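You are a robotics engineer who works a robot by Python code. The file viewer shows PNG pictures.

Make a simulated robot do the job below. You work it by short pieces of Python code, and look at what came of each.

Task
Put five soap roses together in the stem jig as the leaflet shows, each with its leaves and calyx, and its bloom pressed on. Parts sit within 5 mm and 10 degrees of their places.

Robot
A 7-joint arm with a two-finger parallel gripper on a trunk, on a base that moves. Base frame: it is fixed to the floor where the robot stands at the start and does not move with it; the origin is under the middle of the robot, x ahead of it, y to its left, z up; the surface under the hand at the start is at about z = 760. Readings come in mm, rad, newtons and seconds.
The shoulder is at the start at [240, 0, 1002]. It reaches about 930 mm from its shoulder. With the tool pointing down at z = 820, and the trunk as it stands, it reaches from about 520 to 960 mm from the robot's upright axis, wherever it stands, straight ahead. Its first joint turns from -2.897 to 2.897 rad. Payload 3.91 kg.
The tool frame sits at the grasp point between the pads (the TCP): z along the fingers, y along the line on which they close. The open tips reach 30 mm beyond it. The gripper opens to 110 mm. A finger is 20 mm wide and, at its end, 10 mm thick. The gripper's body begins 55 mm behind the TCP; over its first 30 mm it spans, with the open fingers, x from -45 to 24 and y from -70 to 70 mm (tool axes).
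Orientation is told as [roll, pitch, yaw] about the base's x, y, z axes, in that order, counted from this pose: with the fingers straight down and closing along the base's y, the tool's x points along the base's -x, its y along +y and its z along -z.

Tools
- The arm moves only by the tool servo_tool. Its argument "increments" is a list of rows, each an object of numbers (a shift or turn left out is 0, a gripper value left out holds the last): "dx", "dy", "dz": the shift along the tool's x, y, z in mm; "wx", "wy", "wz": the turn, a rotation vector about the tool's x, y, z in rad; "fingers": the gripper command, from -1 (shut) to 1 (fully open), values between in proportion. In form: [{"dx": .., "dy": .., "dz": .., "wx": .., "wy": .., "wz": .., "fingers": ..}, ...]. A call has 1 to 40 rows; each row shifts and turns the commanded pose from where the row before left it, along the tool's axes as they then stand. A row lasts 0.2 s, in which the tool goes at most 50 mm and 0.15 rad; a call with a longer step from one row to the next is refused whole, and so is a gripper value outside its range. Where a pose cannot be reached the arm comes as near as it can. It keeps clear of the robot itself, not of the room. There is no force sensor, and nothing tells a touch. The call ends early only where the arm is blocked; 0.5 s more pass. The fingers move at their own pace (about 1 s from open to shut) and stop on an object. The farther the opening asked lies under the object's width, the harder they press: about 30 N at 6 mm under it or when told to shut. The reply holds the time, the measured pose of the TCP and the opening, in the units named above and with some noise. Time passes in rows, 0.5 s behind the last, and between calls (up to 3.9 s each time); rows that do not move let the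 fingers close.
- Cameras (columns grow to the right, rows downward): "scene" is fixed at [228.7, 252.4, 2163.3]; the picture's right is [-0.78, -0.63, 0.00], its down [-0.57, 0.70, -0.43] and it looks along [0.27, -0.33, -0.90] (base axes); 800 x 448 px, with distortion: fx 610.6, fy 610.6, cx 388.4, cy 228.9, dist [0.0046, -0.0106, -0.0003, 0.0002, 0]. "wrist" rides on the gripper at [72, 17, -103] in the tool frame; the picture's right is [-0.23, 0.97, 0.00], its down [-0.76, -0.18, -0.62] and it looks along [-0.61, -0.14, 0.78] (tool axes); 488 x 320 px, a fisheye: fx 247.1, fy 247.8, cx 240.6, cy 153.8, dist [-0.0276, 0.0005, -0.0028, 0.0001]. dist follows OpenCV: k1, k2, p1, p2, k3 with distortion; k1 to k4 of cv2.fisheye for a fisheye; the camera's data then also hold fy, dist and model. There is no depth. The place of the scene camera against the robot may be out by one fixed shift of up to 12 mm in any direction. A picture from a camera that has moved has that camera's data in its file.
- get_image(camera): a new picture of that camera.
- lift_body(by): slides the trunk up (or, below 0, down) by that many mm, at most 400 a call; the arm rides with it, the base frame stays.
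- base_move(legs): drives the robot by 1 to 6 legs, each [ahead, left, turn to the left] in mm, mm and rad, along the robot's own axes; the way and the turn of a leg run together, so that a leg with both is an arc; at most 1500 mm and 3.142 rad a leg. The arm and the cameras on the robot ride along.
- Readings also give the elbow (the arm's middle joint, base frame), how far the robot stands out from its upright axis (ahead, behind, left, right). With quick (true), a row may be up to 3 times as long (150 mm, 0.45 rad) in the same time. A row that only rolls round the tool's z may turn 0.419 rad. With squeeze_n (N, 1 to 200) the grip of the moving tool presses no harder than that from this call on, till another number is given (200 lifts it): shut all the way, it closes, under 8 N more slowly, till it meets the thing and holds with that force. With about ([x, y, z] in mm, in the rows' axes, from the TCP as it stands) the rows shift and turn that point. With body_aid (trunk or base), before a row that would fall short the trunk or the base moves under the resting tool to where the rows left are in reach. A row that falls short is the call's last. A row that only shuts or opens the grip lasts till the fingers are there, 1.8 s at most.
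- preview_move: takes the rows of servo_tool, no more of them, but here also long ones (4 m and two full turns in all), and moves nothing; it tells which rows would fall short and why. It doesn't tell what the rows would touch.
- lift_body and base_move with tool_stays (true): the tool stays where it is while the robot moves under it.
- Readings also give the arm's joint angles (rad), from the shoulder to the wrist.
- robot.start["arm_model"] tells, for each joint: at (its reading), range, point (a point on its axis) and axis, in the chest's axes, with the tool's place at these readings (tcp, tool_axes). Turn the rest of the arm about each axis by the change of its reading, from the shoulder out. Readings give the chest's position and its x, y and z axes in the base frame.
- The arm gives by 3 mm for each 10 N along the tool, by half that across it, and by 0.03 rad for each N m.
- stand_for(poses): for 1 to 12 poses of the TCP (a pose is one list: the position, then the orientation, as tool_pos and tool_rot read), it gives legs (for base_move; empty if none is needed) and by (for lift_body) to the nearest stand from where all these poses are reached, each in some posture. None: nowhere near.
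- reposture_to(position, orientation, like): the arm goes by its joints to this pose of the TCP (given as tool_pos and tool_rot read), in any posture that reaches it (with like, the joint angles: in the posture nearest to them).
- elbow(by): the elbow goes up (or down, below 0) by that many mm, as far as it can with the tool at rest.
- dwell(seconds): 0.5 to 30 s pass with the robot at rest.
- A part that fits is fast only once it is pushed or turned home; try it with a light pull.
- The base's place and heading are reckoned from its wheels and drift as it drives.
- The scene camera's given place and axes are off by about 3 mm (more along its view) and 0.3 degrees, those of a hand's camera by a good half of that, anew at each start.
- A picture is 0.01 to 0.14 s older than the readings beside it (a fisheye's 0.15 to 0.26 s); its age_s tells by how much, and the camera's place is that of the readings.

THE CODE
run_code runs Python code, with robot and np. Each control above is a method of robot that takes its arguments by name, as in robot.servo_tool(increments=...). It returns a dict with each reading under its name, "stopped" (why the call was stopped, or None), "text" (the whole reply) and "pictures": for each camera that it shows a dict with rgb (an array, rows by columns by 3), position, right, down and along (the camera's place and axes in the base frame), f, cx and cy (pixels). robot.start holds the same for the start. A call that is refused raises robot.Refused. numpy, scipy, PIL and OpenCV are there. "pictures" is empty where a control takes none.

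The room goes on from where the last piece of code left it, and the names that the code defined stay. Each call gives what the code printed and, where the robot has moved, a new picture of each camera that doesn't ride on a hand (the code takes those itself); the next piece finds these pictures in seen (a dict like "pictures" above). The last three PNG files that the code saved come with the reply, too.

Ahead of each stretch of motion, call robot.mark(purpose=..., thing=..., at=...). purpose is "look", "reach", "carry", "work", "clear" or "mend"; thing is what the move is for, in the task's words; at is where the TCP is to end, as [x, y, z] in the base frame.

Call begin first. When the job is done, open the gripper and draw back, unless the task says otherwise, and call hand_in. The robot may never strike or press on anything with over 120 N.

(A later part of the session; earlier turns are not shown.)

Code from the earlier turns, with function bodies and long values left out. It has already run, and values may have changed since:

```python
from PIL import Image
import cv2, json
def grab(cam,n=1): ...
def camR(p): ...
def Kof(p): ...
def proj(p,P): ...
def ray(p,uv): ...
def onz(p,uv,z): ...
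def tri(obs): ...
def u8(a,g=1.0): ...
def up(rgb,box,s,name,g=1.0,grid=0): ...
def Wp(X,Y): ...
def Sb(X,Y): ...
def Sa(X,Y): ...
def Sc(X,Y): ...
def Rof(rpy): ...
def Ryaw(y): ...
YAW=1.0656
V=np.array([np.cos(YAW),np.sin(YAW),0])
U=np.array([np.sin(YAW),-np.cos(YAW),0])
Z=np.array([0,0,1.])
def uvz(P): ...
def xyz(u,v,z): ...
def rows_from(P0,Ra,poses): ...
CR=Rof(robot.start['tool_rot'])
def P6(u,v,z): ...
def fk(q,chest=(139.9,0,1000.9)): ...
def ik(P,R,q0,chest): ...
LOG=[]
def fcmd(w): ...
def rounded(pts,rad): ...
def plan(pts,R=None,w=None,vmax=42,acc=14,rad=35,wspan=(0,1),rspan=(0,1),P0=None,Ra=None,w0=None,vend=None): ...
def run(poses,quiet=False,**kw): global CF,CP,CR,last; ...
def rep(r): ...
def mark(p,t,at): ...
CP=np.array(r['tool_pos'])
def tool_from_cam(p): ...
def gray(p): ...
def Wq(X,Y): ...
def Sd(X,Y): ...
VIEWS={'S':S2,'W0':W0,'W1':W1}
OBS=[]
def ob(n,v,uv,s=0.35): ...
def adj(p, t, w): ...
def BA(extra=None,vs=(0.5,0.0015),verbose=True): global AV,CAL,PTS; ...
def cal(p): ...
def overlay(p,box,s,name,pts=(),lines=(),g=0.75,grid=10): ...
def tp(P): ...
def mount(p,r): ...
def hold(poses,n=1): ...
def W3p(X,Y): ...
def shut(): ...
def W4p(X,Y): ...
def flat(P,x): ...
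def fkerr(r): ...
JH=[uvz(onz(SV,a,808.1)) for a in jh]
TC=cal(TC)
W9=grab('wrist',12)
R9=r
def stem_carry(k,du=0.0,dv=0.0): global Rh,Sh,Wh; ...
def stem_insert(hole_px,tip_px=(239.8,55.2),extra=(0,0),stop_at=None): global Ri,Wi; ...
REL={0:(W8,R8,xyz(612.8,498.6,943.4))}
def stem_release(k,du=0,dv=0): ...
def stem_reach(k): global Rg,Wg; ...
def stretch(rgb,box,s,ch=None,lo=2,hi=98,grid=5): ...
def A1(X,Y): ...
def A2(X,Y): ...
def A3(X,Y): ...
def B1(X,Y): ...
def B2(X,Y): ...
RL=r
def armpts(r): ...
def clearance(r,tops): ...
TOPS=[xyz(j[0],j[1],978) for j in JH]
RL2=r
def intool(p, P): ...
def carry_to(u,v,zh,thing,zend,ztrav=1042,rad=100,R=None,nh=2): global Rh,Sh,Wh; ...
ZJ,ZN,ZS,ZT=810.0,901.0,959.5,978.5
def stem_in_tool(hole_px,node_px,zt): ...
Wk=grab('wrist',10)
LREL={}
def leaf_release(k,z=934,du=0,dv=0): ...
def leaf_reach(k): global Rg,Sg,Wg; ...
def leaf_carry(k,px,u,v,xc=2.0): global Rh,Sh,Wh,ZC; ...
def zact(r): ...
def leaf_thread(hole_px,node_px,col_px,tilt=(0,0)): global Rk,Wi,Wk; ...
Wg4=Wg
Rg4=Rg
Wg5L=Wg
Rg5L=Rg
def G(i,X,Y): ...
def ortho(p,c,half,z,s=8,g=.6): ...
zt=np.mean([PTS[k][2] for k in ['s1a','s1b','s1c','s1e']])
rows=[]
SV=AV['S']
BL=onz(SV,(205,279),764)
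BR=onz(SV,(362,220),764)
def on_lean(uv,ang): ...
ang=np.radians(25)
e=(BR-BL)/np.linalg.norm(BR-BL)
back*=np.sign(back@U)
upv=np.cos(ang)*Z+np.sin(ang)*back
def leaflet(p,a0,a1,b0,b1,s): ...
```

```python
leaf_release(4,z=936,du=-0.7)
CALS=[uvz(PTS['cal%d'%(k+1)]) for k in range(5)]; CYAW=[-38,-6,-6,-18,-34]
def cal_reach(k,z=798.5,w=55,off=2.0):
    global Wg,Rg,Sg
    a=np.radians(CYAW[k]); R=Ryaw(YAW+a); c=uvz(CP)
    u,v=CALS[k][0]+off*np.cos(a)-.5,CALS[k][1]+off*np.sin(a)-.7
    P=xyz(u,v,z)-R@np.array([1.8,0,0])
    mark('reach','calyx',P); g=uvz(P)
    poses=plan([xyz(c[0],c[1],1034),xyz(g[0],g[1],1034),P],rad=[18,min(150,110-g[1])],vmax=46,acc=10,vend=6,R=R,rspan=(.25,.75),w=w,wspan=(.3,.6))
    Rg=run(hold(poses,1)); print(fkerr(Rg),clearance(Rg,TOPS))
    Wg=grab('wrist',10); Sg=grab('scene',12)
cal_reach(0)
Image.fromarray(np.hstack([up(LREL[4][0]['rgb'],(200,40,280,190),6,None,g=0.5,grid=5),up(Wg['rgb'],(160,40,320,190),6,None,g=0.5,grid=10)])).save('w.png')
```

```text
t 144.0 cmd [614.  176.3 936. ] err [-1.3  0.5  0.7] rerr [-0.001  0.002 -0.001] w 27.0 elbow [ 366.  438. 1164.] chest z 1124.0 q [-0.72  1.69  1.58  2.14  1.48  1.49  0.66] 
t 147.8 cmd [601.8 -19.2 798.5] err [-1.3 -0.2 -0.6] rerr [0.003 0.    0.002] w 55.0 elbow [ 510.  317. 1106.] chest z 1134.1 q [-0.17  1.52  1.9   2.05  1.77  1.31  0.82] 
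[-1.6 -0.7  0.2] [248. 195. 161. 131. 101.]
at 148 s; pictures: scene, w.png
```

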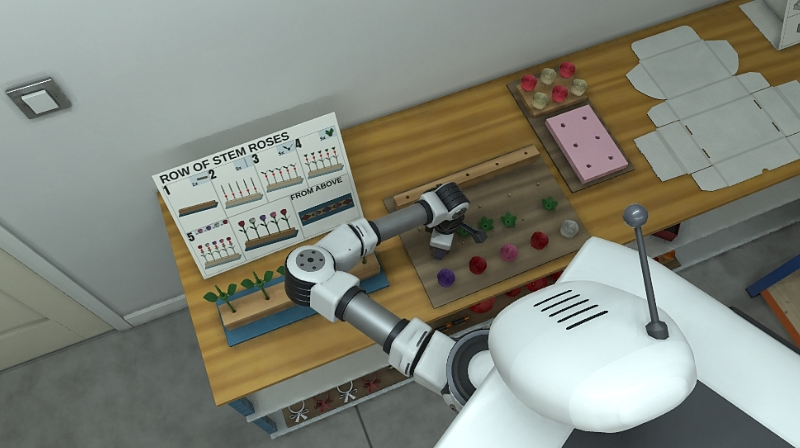

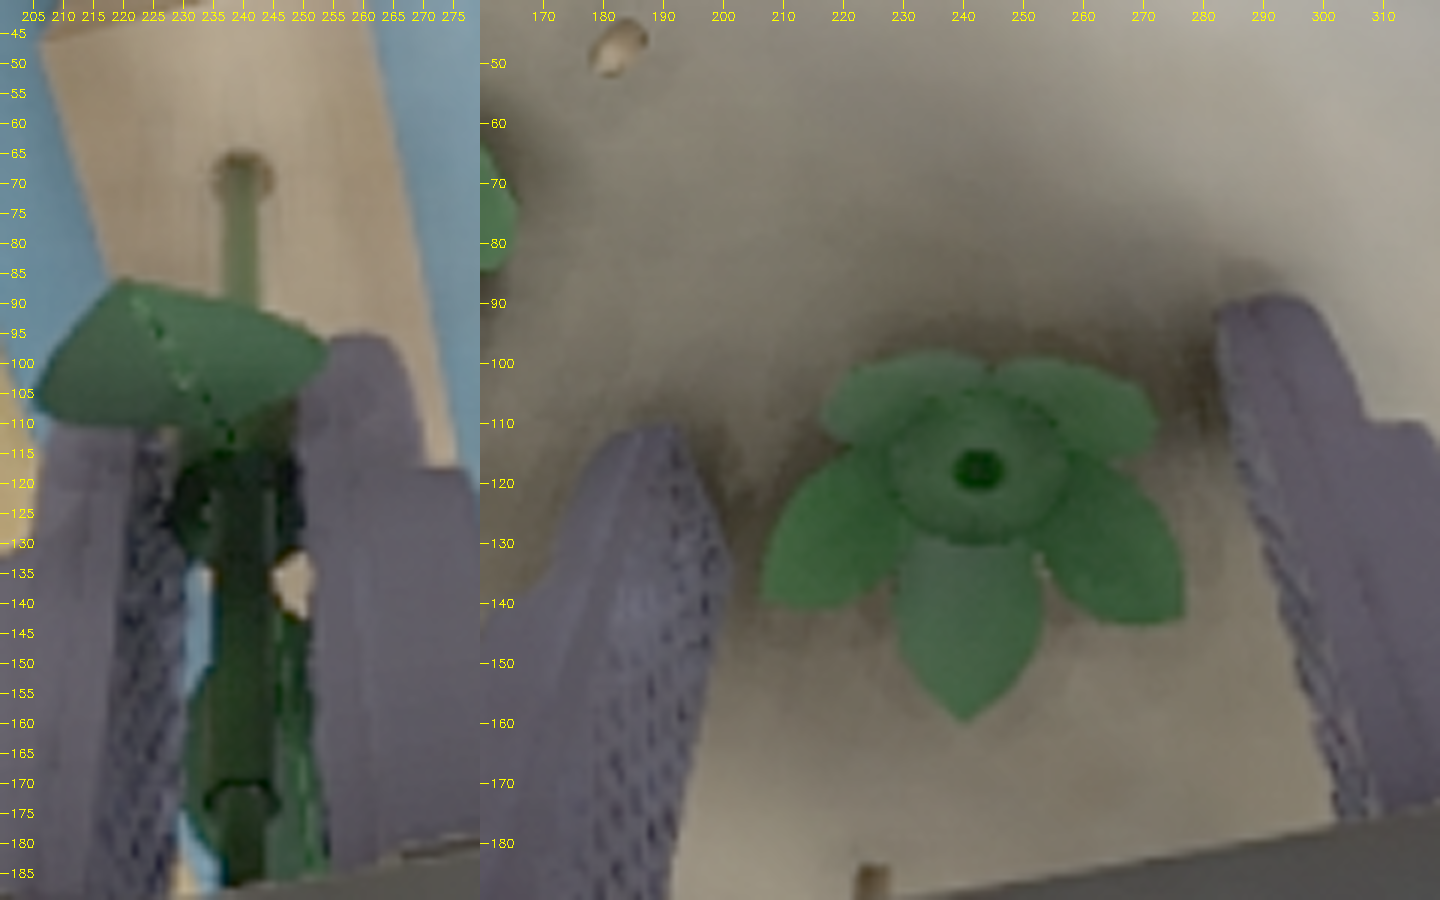

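```python
for zh in (21,23):
    h=onz(TC,(242.5,118),zh); T=np.array([onz(TC,uv,zh-13) for uv in [(206.3,139.3),(240,159.7),(277,142.8)]])
    print(zh,h.round(1),T.round(1),np.hypot(*(T-h)[:,:2].T).round(1),np.degrees(np.arctan2((T-h)[:,1],(T-h)[:,0])).round(1))
mark('reach','calyx',CP)
r=run([(CP.copy(),CR,-1.0)],squeeze_n=15)
Wc=grab('wrist',10)
Image.fromarray(np.hstack([up(p['rgb'],(180,70,300,190),7,None,g=0.5,grid=10) for p in (Wg,Wc)])).save('w.png')
```

```text
21 [ 3.3  2.7 21. ] [[  2.1 -18.4   8. ]
 [-16.6  -3.5   8. ]
 [ -9.4  19.7   8. ]] [21.2 20.8 21.2] [ -93.3 -162.7  126.6]
23 [ 2.2  2.5 23. ] [[  0.8 -19.   10. ]
 [-18.2  -3.8  10. ]
 [-10.9  19.8  10. ]] [21.6 21.3 21.6] [ -93.6 -162.8  127. ]
t 149.2 cmd [601.8 -19.2 798.5] err [-1.2 -0.1 -0.5] rerr [0.003 0.    0.002] w 44.4 elbow [ 510.  317. 1106.] chest z 1134.1 q [-0.17  1.52  1.9   2.05  1.77  1.31  0.82]
at 149 s; pictures: scene, w.png
```

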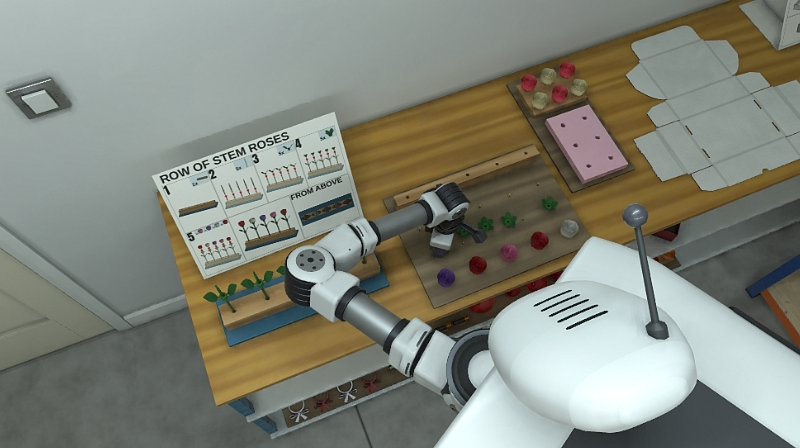

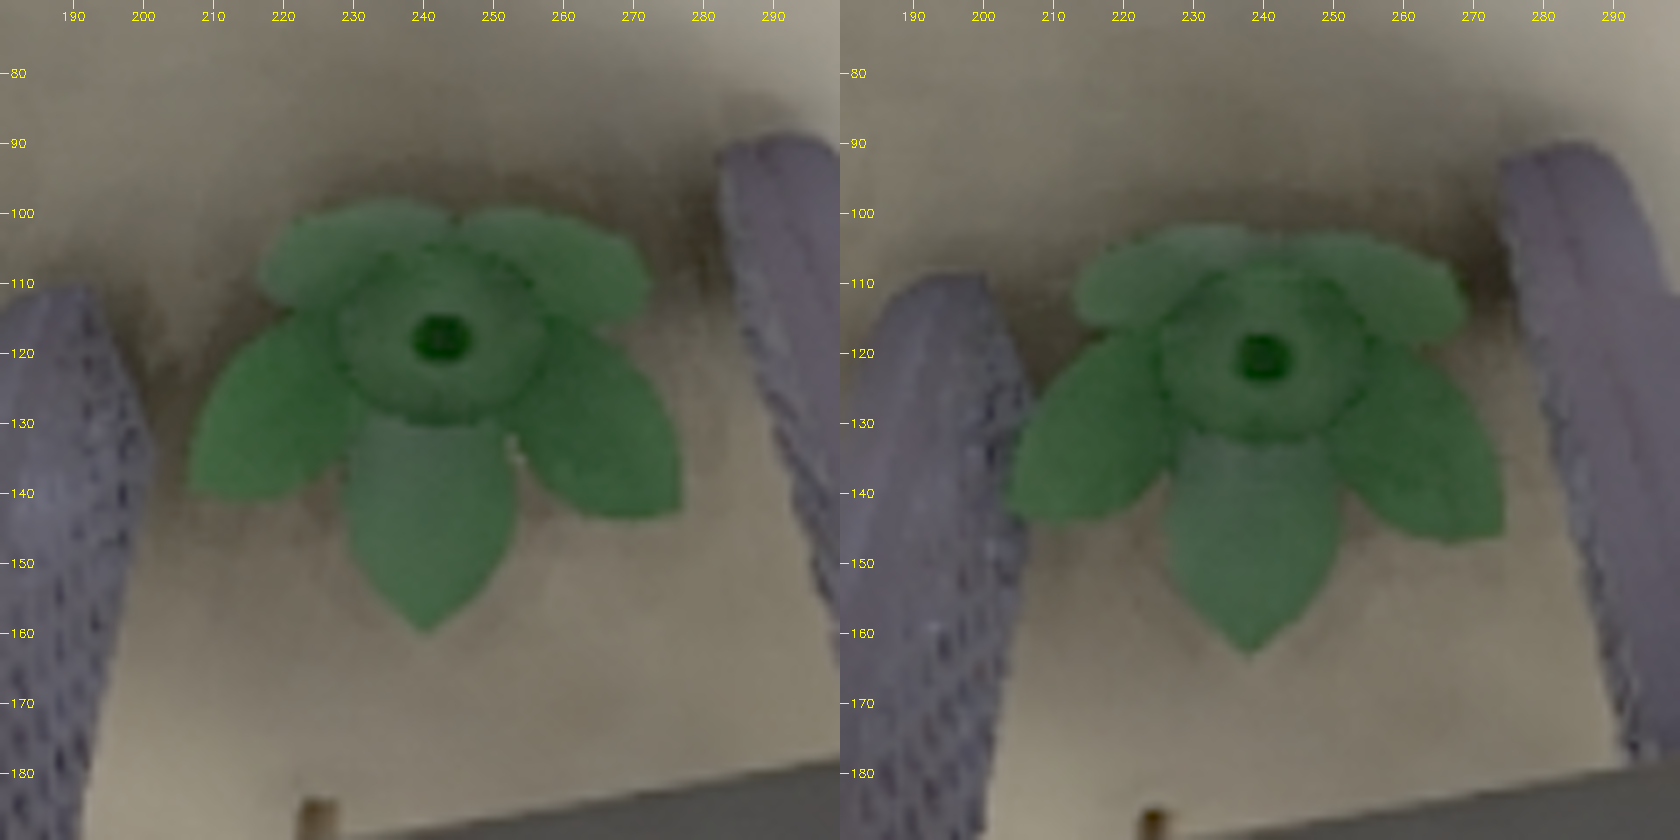

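```python
shpx=[(240.3,173.5),(239.5,174),(239.5,172),(242.7,176.5),(239.8,173)]
STOP=[]
for k in range(5):
    p,r_,cp=LREL[k]; t=onz(TC,shpx[k],935.7-ZS); c=uvz(cp); STOP.append(np.array([c[0]-t[1],c[1]-t[0]])); print(k,t.round(1),STOP[-1].round(1),JH[k][:2].round(1))
ZH=22.0
def cal_carry(k,hub_px,a=-21,zh=1021):
    global Wh,Sh,Rh
    R=Ryaw(YAW+np.radians(a)); h=onz(TC,hub_px,ZH); c=uvz(CP)
    g=uvz(xyz(STOP[k][0],STOP[k][1],0)-R@np.r_[h[:2],0])
    mark('carry','calyx',xyz(g[0],g[1],991))
    poses=plan([xyz(c[0],c[1],1044),xyz(g[0],g[1],1047),xyz(g[0],g[1],zh)],rad=[min(160,105-c[1]),30],vmax=44,acc=8,vend=5,R=R,rspan=(.2,.75))
    Rh=run(hold(poses,2)); print(fkerr(Rh))
    Wh=grab('wrist',12); Sh=grab('scene',12)
    up(Wh['rgb'],(190,30,300,170),8,'w.png',g=0.6,grid=5)
cal_carry(0,(239.8,120.6))
```

```text
0 [  1.4   1.  -23.8] [612.9 498.1] [613.3 501.3]
1 [  1.2   0.6 -23.8] [613.2 417.1] [613.3 421.1]
2 [  2.3   0.8 -23.8] [613.3 336.5] [613.1 340. ]
3 [ -0.7   1.6 -23.8] [611.6 259.2] [613.8 259.5]
4 [  1.7   0.8 -23.8] [613.2 174.6] [613.5 179. ]
t 154.5 cmd [ 614.   499.2 1021. ] err [-0.3  0.5  0.3] rerr [-0.004 -0.001  0.002] w 44.4 elbow [ 257.  469. 1174.] chest z 1129.6 q [-1.03  1.68  1.43  1.54  1.46  1.71  1.92] 
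[0.5 0.9 1.4]
at 155 s; pictures: scene, w.png
```

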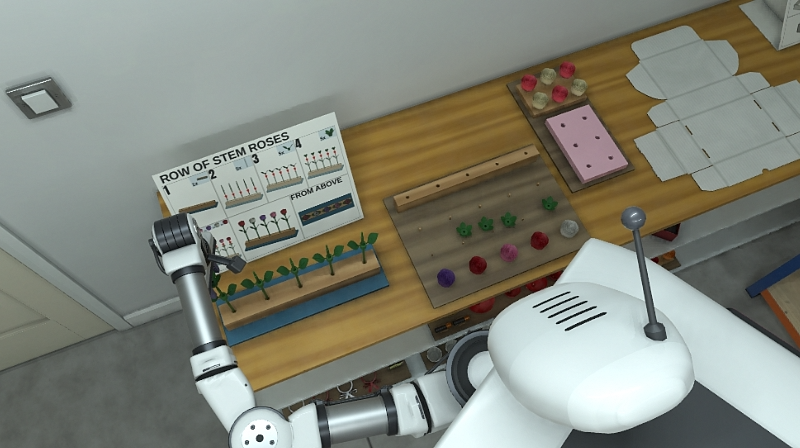

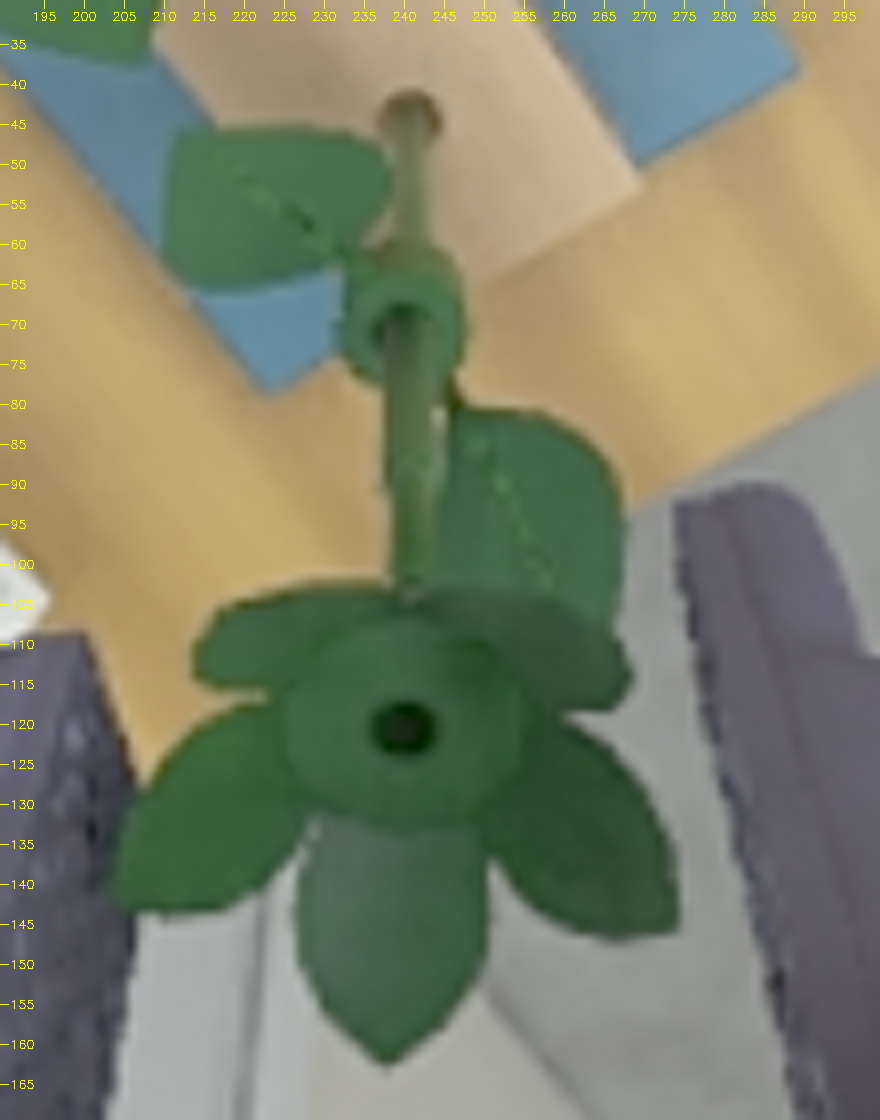

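```python
Wcal1=Wg; Rcal1=Rg
Image.fromarray(np.vstack([
 np.hstack([up(p['rgb'],(246,120,270,144),14,None,g=.7,grid=5) for p in (REL[1][0],REL[3][0],LREL[2][0],LREL[3][0],W9)]),
 np.hstack([up(p['rgb'],(228,53,252,77),14,None,g=.7,grid=5) for p in (REL[1][0],REL[3][0],LREL[2][0],LREL[3][0],W9)]),
 np.hstack([up(Wcal1['rgb'],(171,36,195,60),14,None,g=.7,grid=5),up(Wcal1['rgb'],(213,172,237,196),14,None,g=.7,grid=5),stretch(Wh['rgb'],(229,82,253,106),14),stretch(Wh['rgb'],(229,58,253,82),14),stretch(Wh['rgb'],(229,108,253,132),14)])])).save('w.png')
```

```text
at 155 s; pictures: w.png
```

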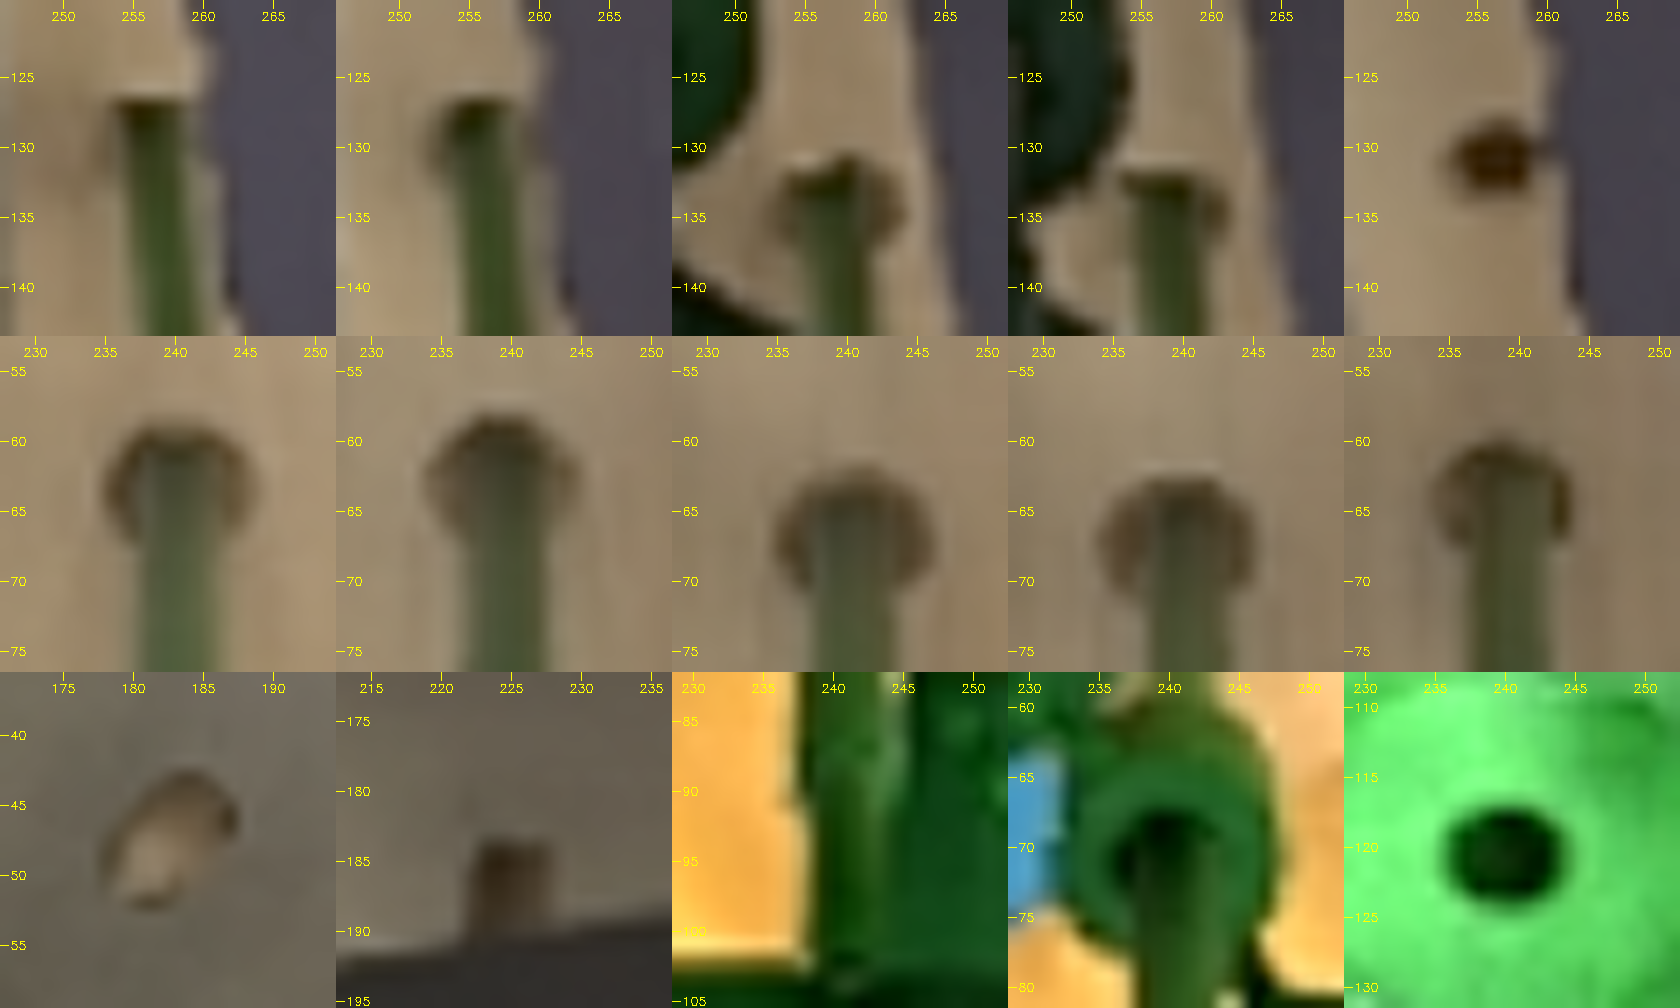

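```python
from scipy.optimize import brentq
def depth(a,b,L): return brentq(lambda z:np.linalg.norm(onz(TC,a,z)-onz(TC,b,z))-L,-50,400)
def za(r,cp):
    P,_,_=fk(np.array(r['joint angles']),np.array(r['chest position'])); return (P[2]+r['tool_pos'][2])/2
for (p,r_,cp),a,b in ((REL[1],(240.3,63.5),(256,129.8)),(REL[3],(239.2,62.8),(255.6,129.6)),(LREL[2],(240.5,67),(257.6,134.5)),(LREL[3],(239.5,67.3),(256.7,134.7))):
    z=depth(a,b,80.4); print('jig top',round(za(r_,cp)-z,1),round(p['position'][2]-104.3-z,1))
z=depth((239,64.2),(256.4,130.9),84.2); print('rack top',za(R9,0)-z)
z=depth((184.3,45.8),(225,185.3),84.2); print('mat (peg feet) zTC',z,za(Rcal1,0)-z)
for v,r_ in (('Wg4',Rg4),('Wg5L',Rg5L),('WL',RL),('WL2',RL2)): print(v,(AV[v]['position'][2]-104.3).round(1),round(za(r_,0),1),VIEWS[v]['position'][2]-104.3)
# shoulder to top, from the stem in the rack
for v in ('W1','W2'):
    t=PTS['top1']; print('shoulder',[ (z,proj(AV[v],np.r_[t[:2]*.75+PTS['node1'][:2]*.25,z]).round(1)) for z in (954,956,958)],t.round(1))
zt=zact(Rh); print(zt)
for dz in (-2,0,2):
    print(dz,[onz(TC,px,zt-z-dz)[:2].round(1) for px,z in (((240.7,44.6),810),((239.7,70.8),917),((241.2,90),959.5),((241,102.6),978))])
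print([onz(TC,(239.9,120.6),z).round(1) for z in (21,22,23,24)])
```

```text
jig top 813.1 812.4
jig top 813.3 812.8
jig top 812.5 812.7
jig top 811.5 811.3
rack top 800.1101378369875
mat (peg feet) zTC -0.3384256570076758 798.643728297196
Wg4 797.5 799.0 797.9000000000001
Wg5L 800.0 800.0 798.9000000000001
WL 833.3 832.4 832.5
WL2 796.1 799.4 798.8000000000002
shoulder [(954, array([244.6,  78.3])), (956, array([244.6,  79.2])), (958, array([244.7,  80.1]))] [ 655.2 -344.8  975.9]
shoulder [(954, array([244.7,  78.2])), (956, array([244.8,  79.1])), (958, array([244.8,  79.9]))] [ 655.2 -344.8  975.9]
1021.85
-2 [array([2.6, 1.6]), array([3.1, 0.7]), array([2.4, 1.8]), array([1.2, 1.4])]
0 [array([3.1, 1.7]), array([3.8, 0.9]), array([3.2, 2. ]), array([2.2, 1.6])]
2 [array([3.5, 1.8]), array([4.4, 1.1]), array([4.1, 2.2]), array([3.1, 1.8])]
[array([ 1.9,  0.8, 21. ]), array([ 1.3,  0.7, 22. ]), array([ 0.8,  0.6, 23. ]), array([ 0.2,  0.4, 24. ])]
at 155 s; pictures: none, as the robot has not moved
```

```python
D=[(935.6,(241,65.6),(240,172.7),(239,122.5),19.5),(936.0,(240,68.2),(239.5,173.5),(239.3,124.5),19.2),(936.5,(241.8,66.4),(237.3,169.3),(239,122),19.2),(936.1,(239.2,67),(238.5,171),(238.9,122.2),19.3),(937,(240.7,69),(238.8,172.5),(239.5,124.8),20.3)]
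for zt_,h,s,cpx,zc in D:
    H=onz(TC,h,zt_-812); S=onz(TC,s,zt_-958.1); X=S+(H-S)*(35-S[2])/(H[2]-S[2]); C=onz(TC,cpx,zc)
    print(H[:2].round(1),S[:2].round(1),X[:2].round(1),C[:2].round(1),(X-C)[:2].round(1))
print(depth((184.3,45.8),(225,185.3),113.1))
for k in ('l1top','cal1','peg1'): print(k,PTS[k][2].round(1))
# hub and collar depth from their sizes in the same picture (WL) and in the grip
def dia(p,a,b,z): return np.linalg.norm(onz(p,a,z)-onz(p,b,z))
print('hub dia WL',dia(AV['WL'],(305.7,37.5),(330.7,37.2),774.6),'in grip',[round(dia(TC,(224.7,120.5),(255,120.7),z),2) for z in (21,24)])
```

```text
[2.4 1.8] [0.7 0.7] [1.4 1.1] [1.6 0.2] [-0.3  0.9]
[-0.2  0.2] [-0.1  0.3] [-0.1  0.2] [0.4 0.1] [-0.6  0.1]
[1.1 2.3] [ 2.2 -0.2] [1.8 0.8] [2.1 0.4] [-0.4  0.4]
[ 1.2 -0.2] [1.4 0.2] [1.3 0. ] [2.  0.3] [-0.6 -0.3]
[-1.4  0.6] [-0.3 -0.1] [-0.7  0.2] [-0.4  0. ] [-0.3  0.1]
35.35142095568423
l1top 777.8
cal1 774.6
peg1 771.2
hub dia WL 17.991275587338688 in grip [np.float64(17.86), np.float64(18.29)]
at 155 s; pictures: none, as the robot has not moved
```

```python
ZJ,ZS,ZT=812.0,958.1,979.0; ZH=22.3
def nudge(dx,dy,z,vmax=4,nh=1,w=None):
    global Wn,Rn
    P=CP+CR@np.array([dx,dy,0]); P[2]=z; M=P.copy(); M[2]=CP[2]-min(3,0.5*(CP[2]-z))
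    Rn=run(hold(plan([M,P],vmax=vmax,acc=4,rad=1),nh)); print('fk',fkerr(Rn),'z',round(zact(Rn),1)); Wn=grab('wrist',12)
def shaft(p,r0,r1,c0=230,c1=252):
    # column of the stem's shaft from its edges, for rows r0..r1
    a=p['rgb'][r0:r1,c0:c1].mean(0); return a
nudge(1.4,1.2,1014.5)
Image.fromarray(np.hstack([up(p['rgb'],(225,38,257,130),11,None,g=0.6,grid=5) for p in (Wh,Wn)])).save('w.png')
```

```text
t 155.4 cmd [ 612.4  498.3 1014.5] err [-0.6 -1.   0.5] rerr [-0.002 -0.002  0.004] w 44.4 elbow [ 253.  472. 1171.] chest z 1129.6 q [-1.04  1.67  1.44  1.56  1.47  1.7   1.91] 
fk [-0.8 -0.   1.8] z 1015.6
at 155 s; pictures: scene, w.png
```

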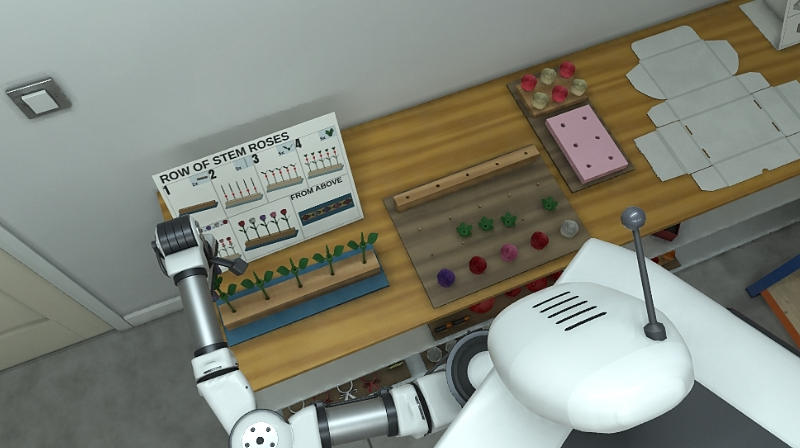

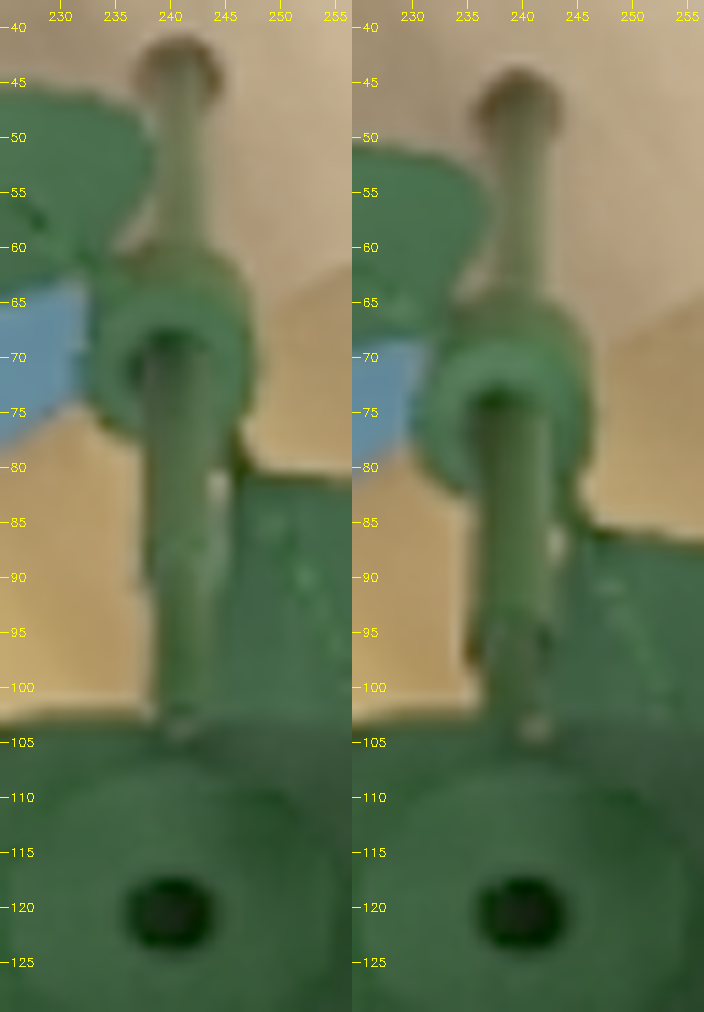

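```python
def pin_off(zt,hole,col,sh,hub,zh=None):
    H=onz(TC,hole,zt-ZJ); C=onz(TC,col,zt-915.4); S=onz(TC,sh,zt-ZS); top=S+(S-H)*21/146; B=onz(TC,hub,zh or ZH)
    print('hole',H[:2].round(1),'collar',C[:2].round(1),'shoulder',S[:2].round(1),'hub',B[:2].round(1),'d',(top-B)[:2].round(2)); return (top-B)[:2]
pin_off(1021.85,(240.7,44.6),(239.7,70.8),(241.2,90),(239.9,120.6))
d=pin_off(1015.6,(239.7,47.7),(238.2,76),(238.8,97.2),(239.9,120.6))
```

```text
hole [3.5 1.8] collar [3.2 0.8] shoulder [2.6 1.9] hub [1.2 0.7] d [1.36 1.25]
hole [1.2 0. ] collar [ 0.9 -1.1] shoulder [ 0.1 -0.5] hub [1.2 0.7] d [-1.16 -1.19]
at 155 s; pictures: none, as the robot has not moved
```

```python
for i in range(1,len(LOG)):
    c0,R0_,r0=LOG[i-1]; c1,R1_,r1=LOG[i]
    if np.linalg.norm((c1-c0)[:2])<6:
        P0,_,_=fk(np.array(r0['joint angles']),np.array(r0['chest position'])); P1,_,_=fk(np.array(r1['joint angles']),np.array(r1['chest position']))
        print(i,uvz(c1)[:2].round(0),'cmd',uvz(c1-c0).round(1),'extra',uvz(P1-P0-(c1-c0)).round(1),'read',uvz(np.array(r1['tool_pos'])-np.array(r0['tool_pos'])-(c1-c0)).round(1),'dq',np.round((np.array(r1['joint angles'])-np.array(r0['joint angles']))*1000).astype(int),np.round(np.array(r1['chest position'])-r0['chest position'],1))
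```

```text
1 [741.  13.] cmd [  -4.1   -1.  -100. ] extra [ 0.3 -2.3 -1. ] read [ 0.4 -0.  -0.3] dq [ -12 -122  135   63  124 -135  -23] [ 0.1 -0.1  0. ]
3 [612. 499.] cmd [  0.4  -0.8 -28. ] extra [-0.5 -1.2  0.3] read [-0.3 -0.4  0.2] dq [-10 -37  33  23  31 -40  -5] [ 0.  -0.1  0. ]
4 [613. 499.] cmd [  0.6  -0.  -35. ] extra [1.  0.4 0. ] read [ 1.   0.3 -0.6] dq [  1 -42  47   2  42 -44   0] [-0.1  0.   0. ]
5 [613. 499.] cmd [-0. -0. -8.] extra [-1.2 -0.6  7.5] read [0.4 0.6 7.4] dq [ 2 -1  3 -2  2 -1  2] [-1.7  0.2  1.1]
6 [613. 499.] cmd [-0.  -0.   7.4] extra [-0.9  1.  -5.9] read [-1.1  0.1 -5.5] dq [-2  5 -3  3 -4  1 -2] [ 0.1  1.2 -1.7]
9 [612. 419.] cmd [ -0.6   0.5 -61. ] extra [ 1.5 -2.2  3.1] read [-0.9 -1.7  2. ] dq [ -5 -70  91  23  89 -77  -8] [ 0.4 -1.7  0.5]
10 [613. 419.] cmd [ 0.6 -0.   4. ] extra [-0.1  2.4 -1.2] read [ 2.1 -0.2 -3.6] dq [ 3  2 -2 -6 -4  2  1] [0.4 1.9 1.3]
13 [614. 338.] cmd [  2.    0.8 -59. ] extra [-1.8 -1.4  3.1] read [ 1.4 -1.7  2.6] dq [  8 -63  96   9  93 -62  -9] [-2.5 -0.4 -3. ]
14 [614. 338.] cmd [-0.3 -0.5  2. ] extra [ 0.5  0.3 -3. ] read [-0.3  0.7 -2.9] dq [ 0  0  2  2  2 -2  0] [ 0.4  0.  -0.2]
17 [614. 261.] cmd [  0.8   3.8 -58.5] extra [ 0.1 -0.1  2.5] read [ 0.4 -0.   2.4] dq [  0 -67 112  16 112 -74  -2] [-0.5  0.   0.2]
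18 [615. 259.] cmd [ 0.7 -1.5  1.5] extra [ 0.3  0.7 -2.7] read [-1.1  1.4 -3.6] dq [ 4 -1  2 -2  0  0  0] [ 0.5  0.  -0.3]
21 [612. 180.] cmd [ -0.4   3.3 -59.5] extra [0.7 0.  1.7] read [ 0.2 -0.8  1.3] dq [  6 -66 125  21 124 -75 -10] [-0.6  0.1  0.3]
22 [613. 179.] cmd [ 0.6 -0.5  2.5] extra [-0.8  0.9 -2.6] read [-0.6  0.4 -2.7] dq [ 0  2  0  2  0  2 -2] [ 0.6 -0.1 -0.4]
24 [661.  14.] cmd [ -0.7   1.  -36.5] extra [-0.1 -0.7  2.9] read [-0.3 -2.8  4.1] dq [ 16 -46  56 -26  60 -38  -5] [-0.6  0.5  0.2]
26 [613. 500.] cmd [ -0.   -2.7 -19. ] extra [-1.1  0.4  2.2] read [-2.1  1.3  1.5] dq [ -7 -21  19  23  19 -23 -11] [0. 0. 0.]
27 [614. 500.] cmd [  1.2  -0.3 -11. ] extra [ 0.8 -1.2 -0.2] read [ 0.1 -1.5 -1.3] dq [  3 -14  14   5  12 -16  -3] [0. 0. 0.]
28 [614. 499.] cmd [ -0.   -0.5 -59. ] extra [1.7 0.9 1.1] read [1.7 0.4 2.7] dq [  0 -70  74  17  72 -75 -11] [ 0.5 -0.1 -0.8]
29 [614. 499.] cmd [-0.5 -0.  -4. ] extra [ 0.6 -0.7  4.1] read [ 0.4 -0.3  3.8] dq [ 0 -2  1  0  2 -1  0] [-0.3 -0.7  1.3]
30 [614. 499.] cmd [ 0. -0.  6.] extra [-0.   1.5 -7.3] read [-1.4  1.1 -6.8] dq [ 0  0  0 -7 -7  3  7] [ 0.8  0.  -1.4]
33 [614. 418.] cmd [  0.8  -2.3 -21. ] extra [-0.5  0.1 -0.4] read [ 0.1  0.8 -0.5] dq [  0 -25  32  18  29 -28 -10] [0. 0. 0.]
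34 [614. 418.] cmd [  0.    0.  -67.3] extra [-1.3 -1.1  3.1] read [-2.1 -0.5  3.6] dq [ -3 -78  99  28  98 -85 -13] [-1.1 -0.1  0.3]
35 [614. 418.] cmd [0.  0.5 3.8] extra [ 0.8  1.2 -2.6] read [ 2.7 -0.4 -3.1] dq [ 0  2 -1 -2 -2  0  2] [1.  0.6 0.1]
38 [616. 339.] cmd [  2.1  -0.9 -21. ] extra [ 2.3 -1.3  0.3] read [0.4 0.8 0.9] dq [ 12 -25  37   5  35 -28  -9] [0.1 0.  0. ]
39 [616. 339.] cmd [  0.    0.  -67.3] extra [-1.8  0.2  4.9] read [ 0.5 -2.1  3.6] dq [  2 -73 113  25 112 -80 -12] [-1.5  0.4  0.8]
40 [614. 339.] cmd [-1.5  0.   4.3] extra [ 0.7 -0.1 -5.9] read [-0.3  0.8 -3.9] dq [-3  2  0  8  0  0 -4] [ 1.4  0.4 -1.9]
43 [613. 259.] cmd [ -1.1   0.2 -21. ] extra [-0.3  0.  -0.2] read [-0.5 -0.1 -0.1] dq [ -5 -24  40  19  38 -28  -5] [0. 0. 0.]
44 [613. 259.] cmd [  0.    0.  -67.2] extra [-0.6 -1.7  5.1] read [1.7 0.  4.4] dq [  3 -72 126  23 126 -81 -14] [-2.5 -1.   0.8]
45 [613. 259.] cmd [ 0.  -0.   4.2] extra [ 1.5  0.1 -3.6] read [-1.1 -0.1 -6.7] dq [ 0  2  0  2 -2 -1  0] [ 2.1 -0.3  0.2]
48 [615. 176.] cmd [  0.4  -2.2 -21. ] extra [ 1.5 -1.   0.2] read [ 1.9 -1.  -0.4] dq [ 11 -23  44  10  40 -28 -11] [ 0.  -0.1  0. ]
49 [615. 176.] cmd [  0.    0.  -66.2] extra [-1.7  0.7  3.1] read [-0.6 -1.   5.9] dq [  9 -70 134  28 133 -80 -23] [-0.5  2.  -0.1]
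50 [614. 176.] cmd [-0.7  0.   4.2] extra [-0.1 -0.9 -3.7] read [-0.6  0.8 -5. ] dq [-7 -2 -3  4 -7 -2  6] [ 0.7 -1.4  0. ]
52 [602. -19.] cmd [0. 0. 0.] extra [0.3 0.8 0. ] read [0.1 0.  0.1] dq [-2  0  0  0  0  0  0] [0. 0. 0.]
54 [612. 498.] cmd [-1.6 -0.9 -6.5] extra [-1.3 -1.   0.4] read [-0.4 -1.5  0.2] dq [-10  -9   5  19   6  -7  -8] [0. 0. 0.]
at 155 s; pictures: none, as the robot has not moved
```

```python
Wp_=Wn
nudge(-0.55,-0.55,1012)
Image.fromarray(np.hstack([up(p['rgb'],(225,38,257,130),11,None,g=0.6,grid=5) for p in (Wp_,Wn)])).save('w.png')
```

```text
t 156.1 cmd [ 613.1  498.6 1012. ] err [ 0.  -0.9  2.5] rerr [-0.002 -0.002  0.002] w 44.4 elbow [ 253.  471. 1166.] chest z 1129.6 q [-1.04  1.67  1.44  1.56  1.47  1.7   1.91] 
fk [-0.4 -0.5  1.6] z 1014.0
at 156 s; pictures: scene, w.png
```

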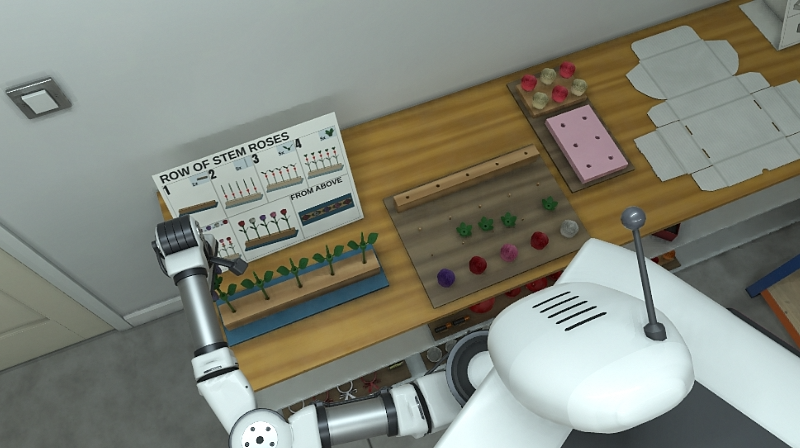

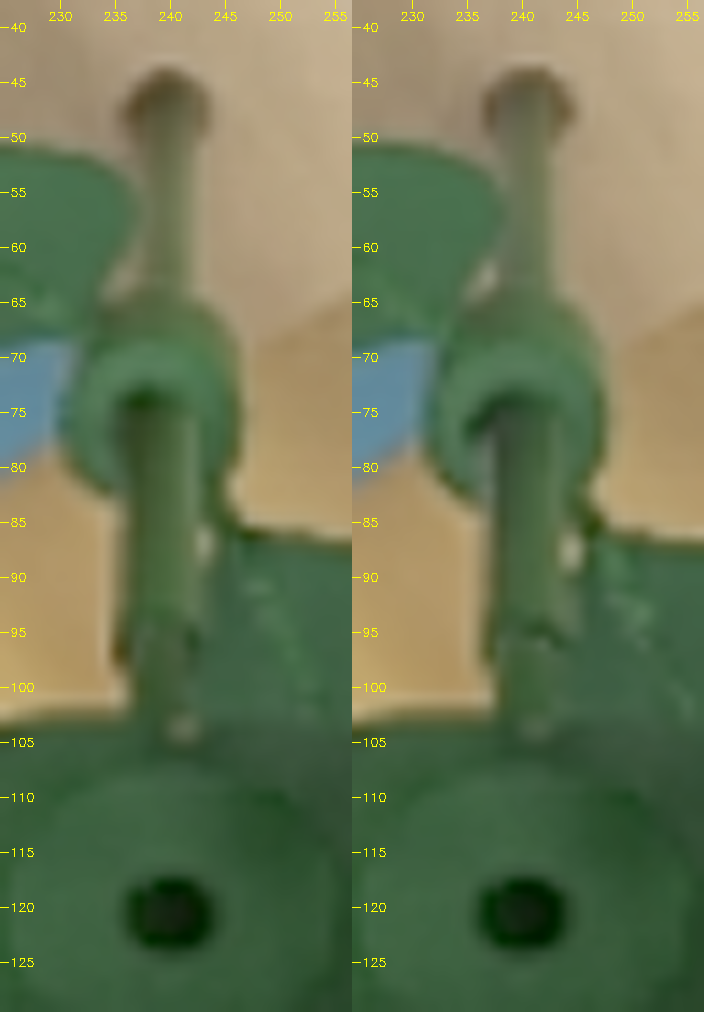

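```python
d=pin_off(1013.6,(240.5,47.6),(239.3,76.3),(240.2,97.8),(239.9,120.6))
Wp_=Wn
nudge(0,0,1004,vmax=3)
Image.fromarray(np.hstack([up(p['rgb'],(195,38,285,170),8,None,g=0.6,grid=5) for p in (Wp_,Wn)])).save('w.png')
```

```text
hole [1.6 1.1] collar [ 1.1 -0.1] shoulder [0.4 0.6] hub [1.2 0.7] d [-0.96 -0.11]
t 157.1 cmd [ 613.1  498.6 1004. ] err [-0.2 -0.1  0.1] rerr [-0.002 -0.002  0.004] w 44.4 elbow [ 255.  475. 1164.] chest z 1129.6 q [-1.04  1.66  1.45  1.56  1.48  1.69  1.91] 
fk [-0.7 -0.2  0.4] z 1004.2
at 157 s; pictures: scene, w.png
```

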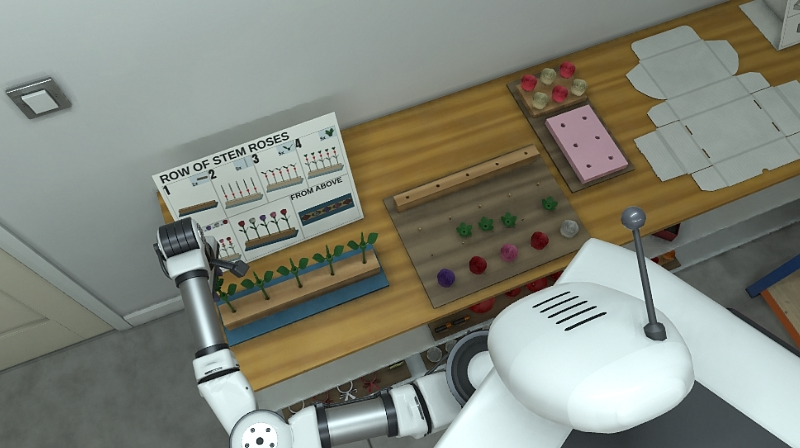

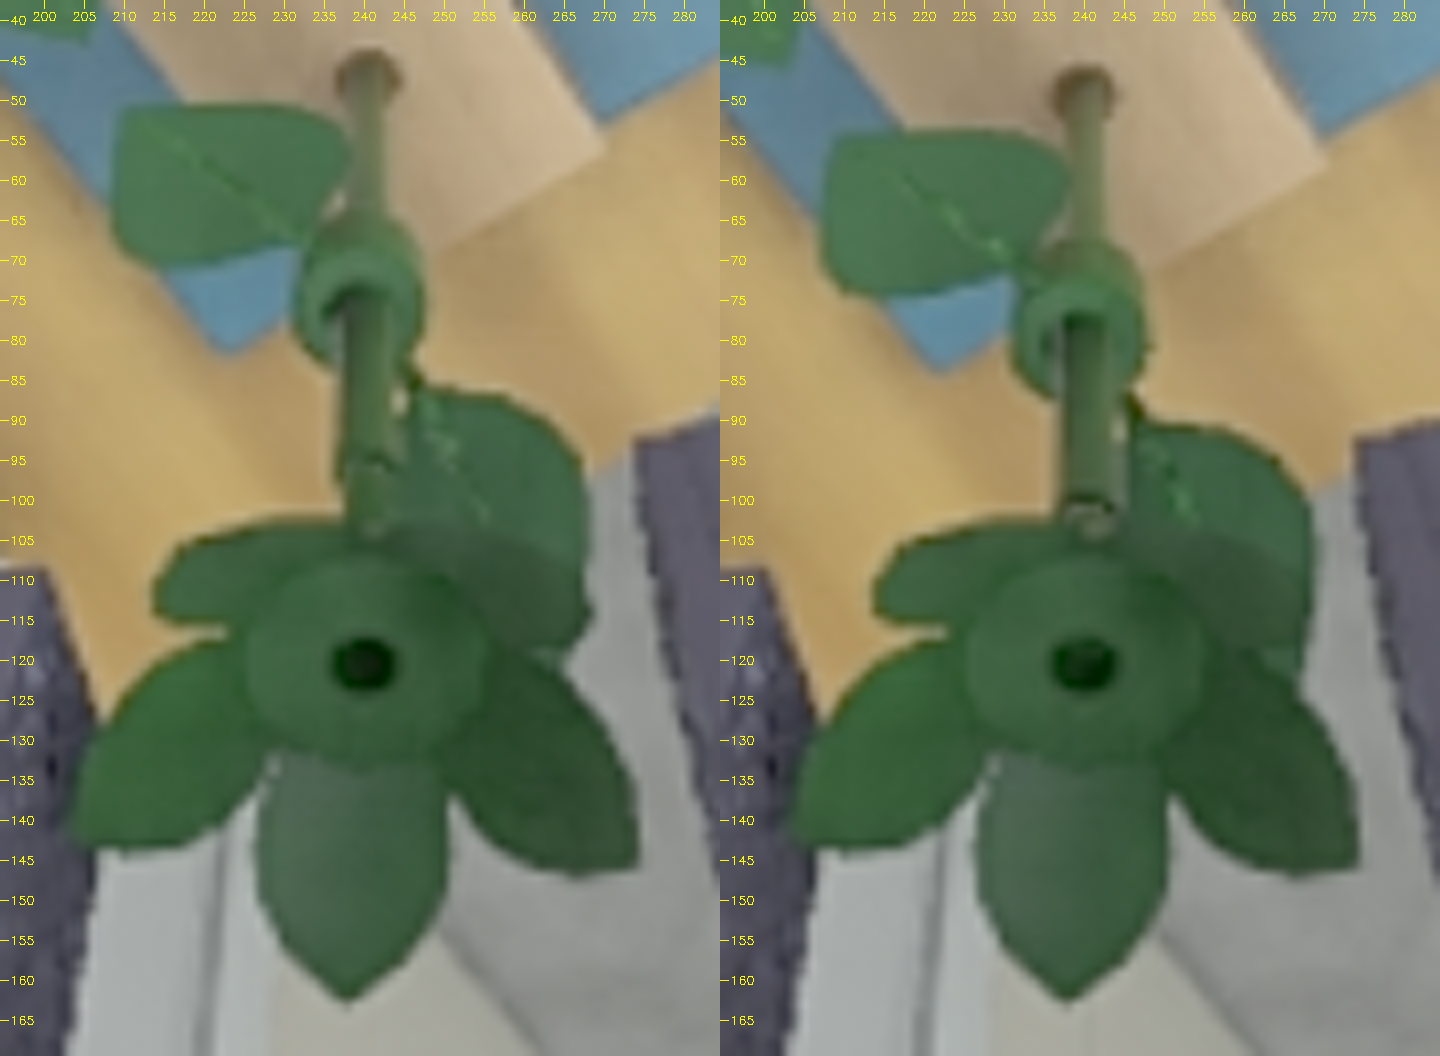

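```python
d=pin_off(1004.2,(240.1,49.7),(239.4,80),(240.5,102.7),(239.9,120.6))
Wp_=Wn
nudge(0,0,988,vmax=5,nh=0)
Image.fromarray(np.hstack([up(p['rgb'],(195,38,285,170),8,None,g=0.6,grid=5) for p in (Wp_,Wn)])).save('w.png')
```

```text
hole [1.3 0.6] collar [1.2 0.1] shoulder [1.1 1. ] hub [1.2 0.7] d [-0.1   0.41]
t 158.4 cmd [613.1 498.6 988. ] err [-0.5  0.2  3.8] rerr [-0.001 -0.003  0.002] w 44.4 elbow [ 254.  474. 1158.] chest z 1129.8 q [-1.04  1.64  1.47  1.57  1.5   1.67  1.91] 
fk [-1.7  0.4  3.4] z 991.6
at 158 s; pictures: scene, w.png
```

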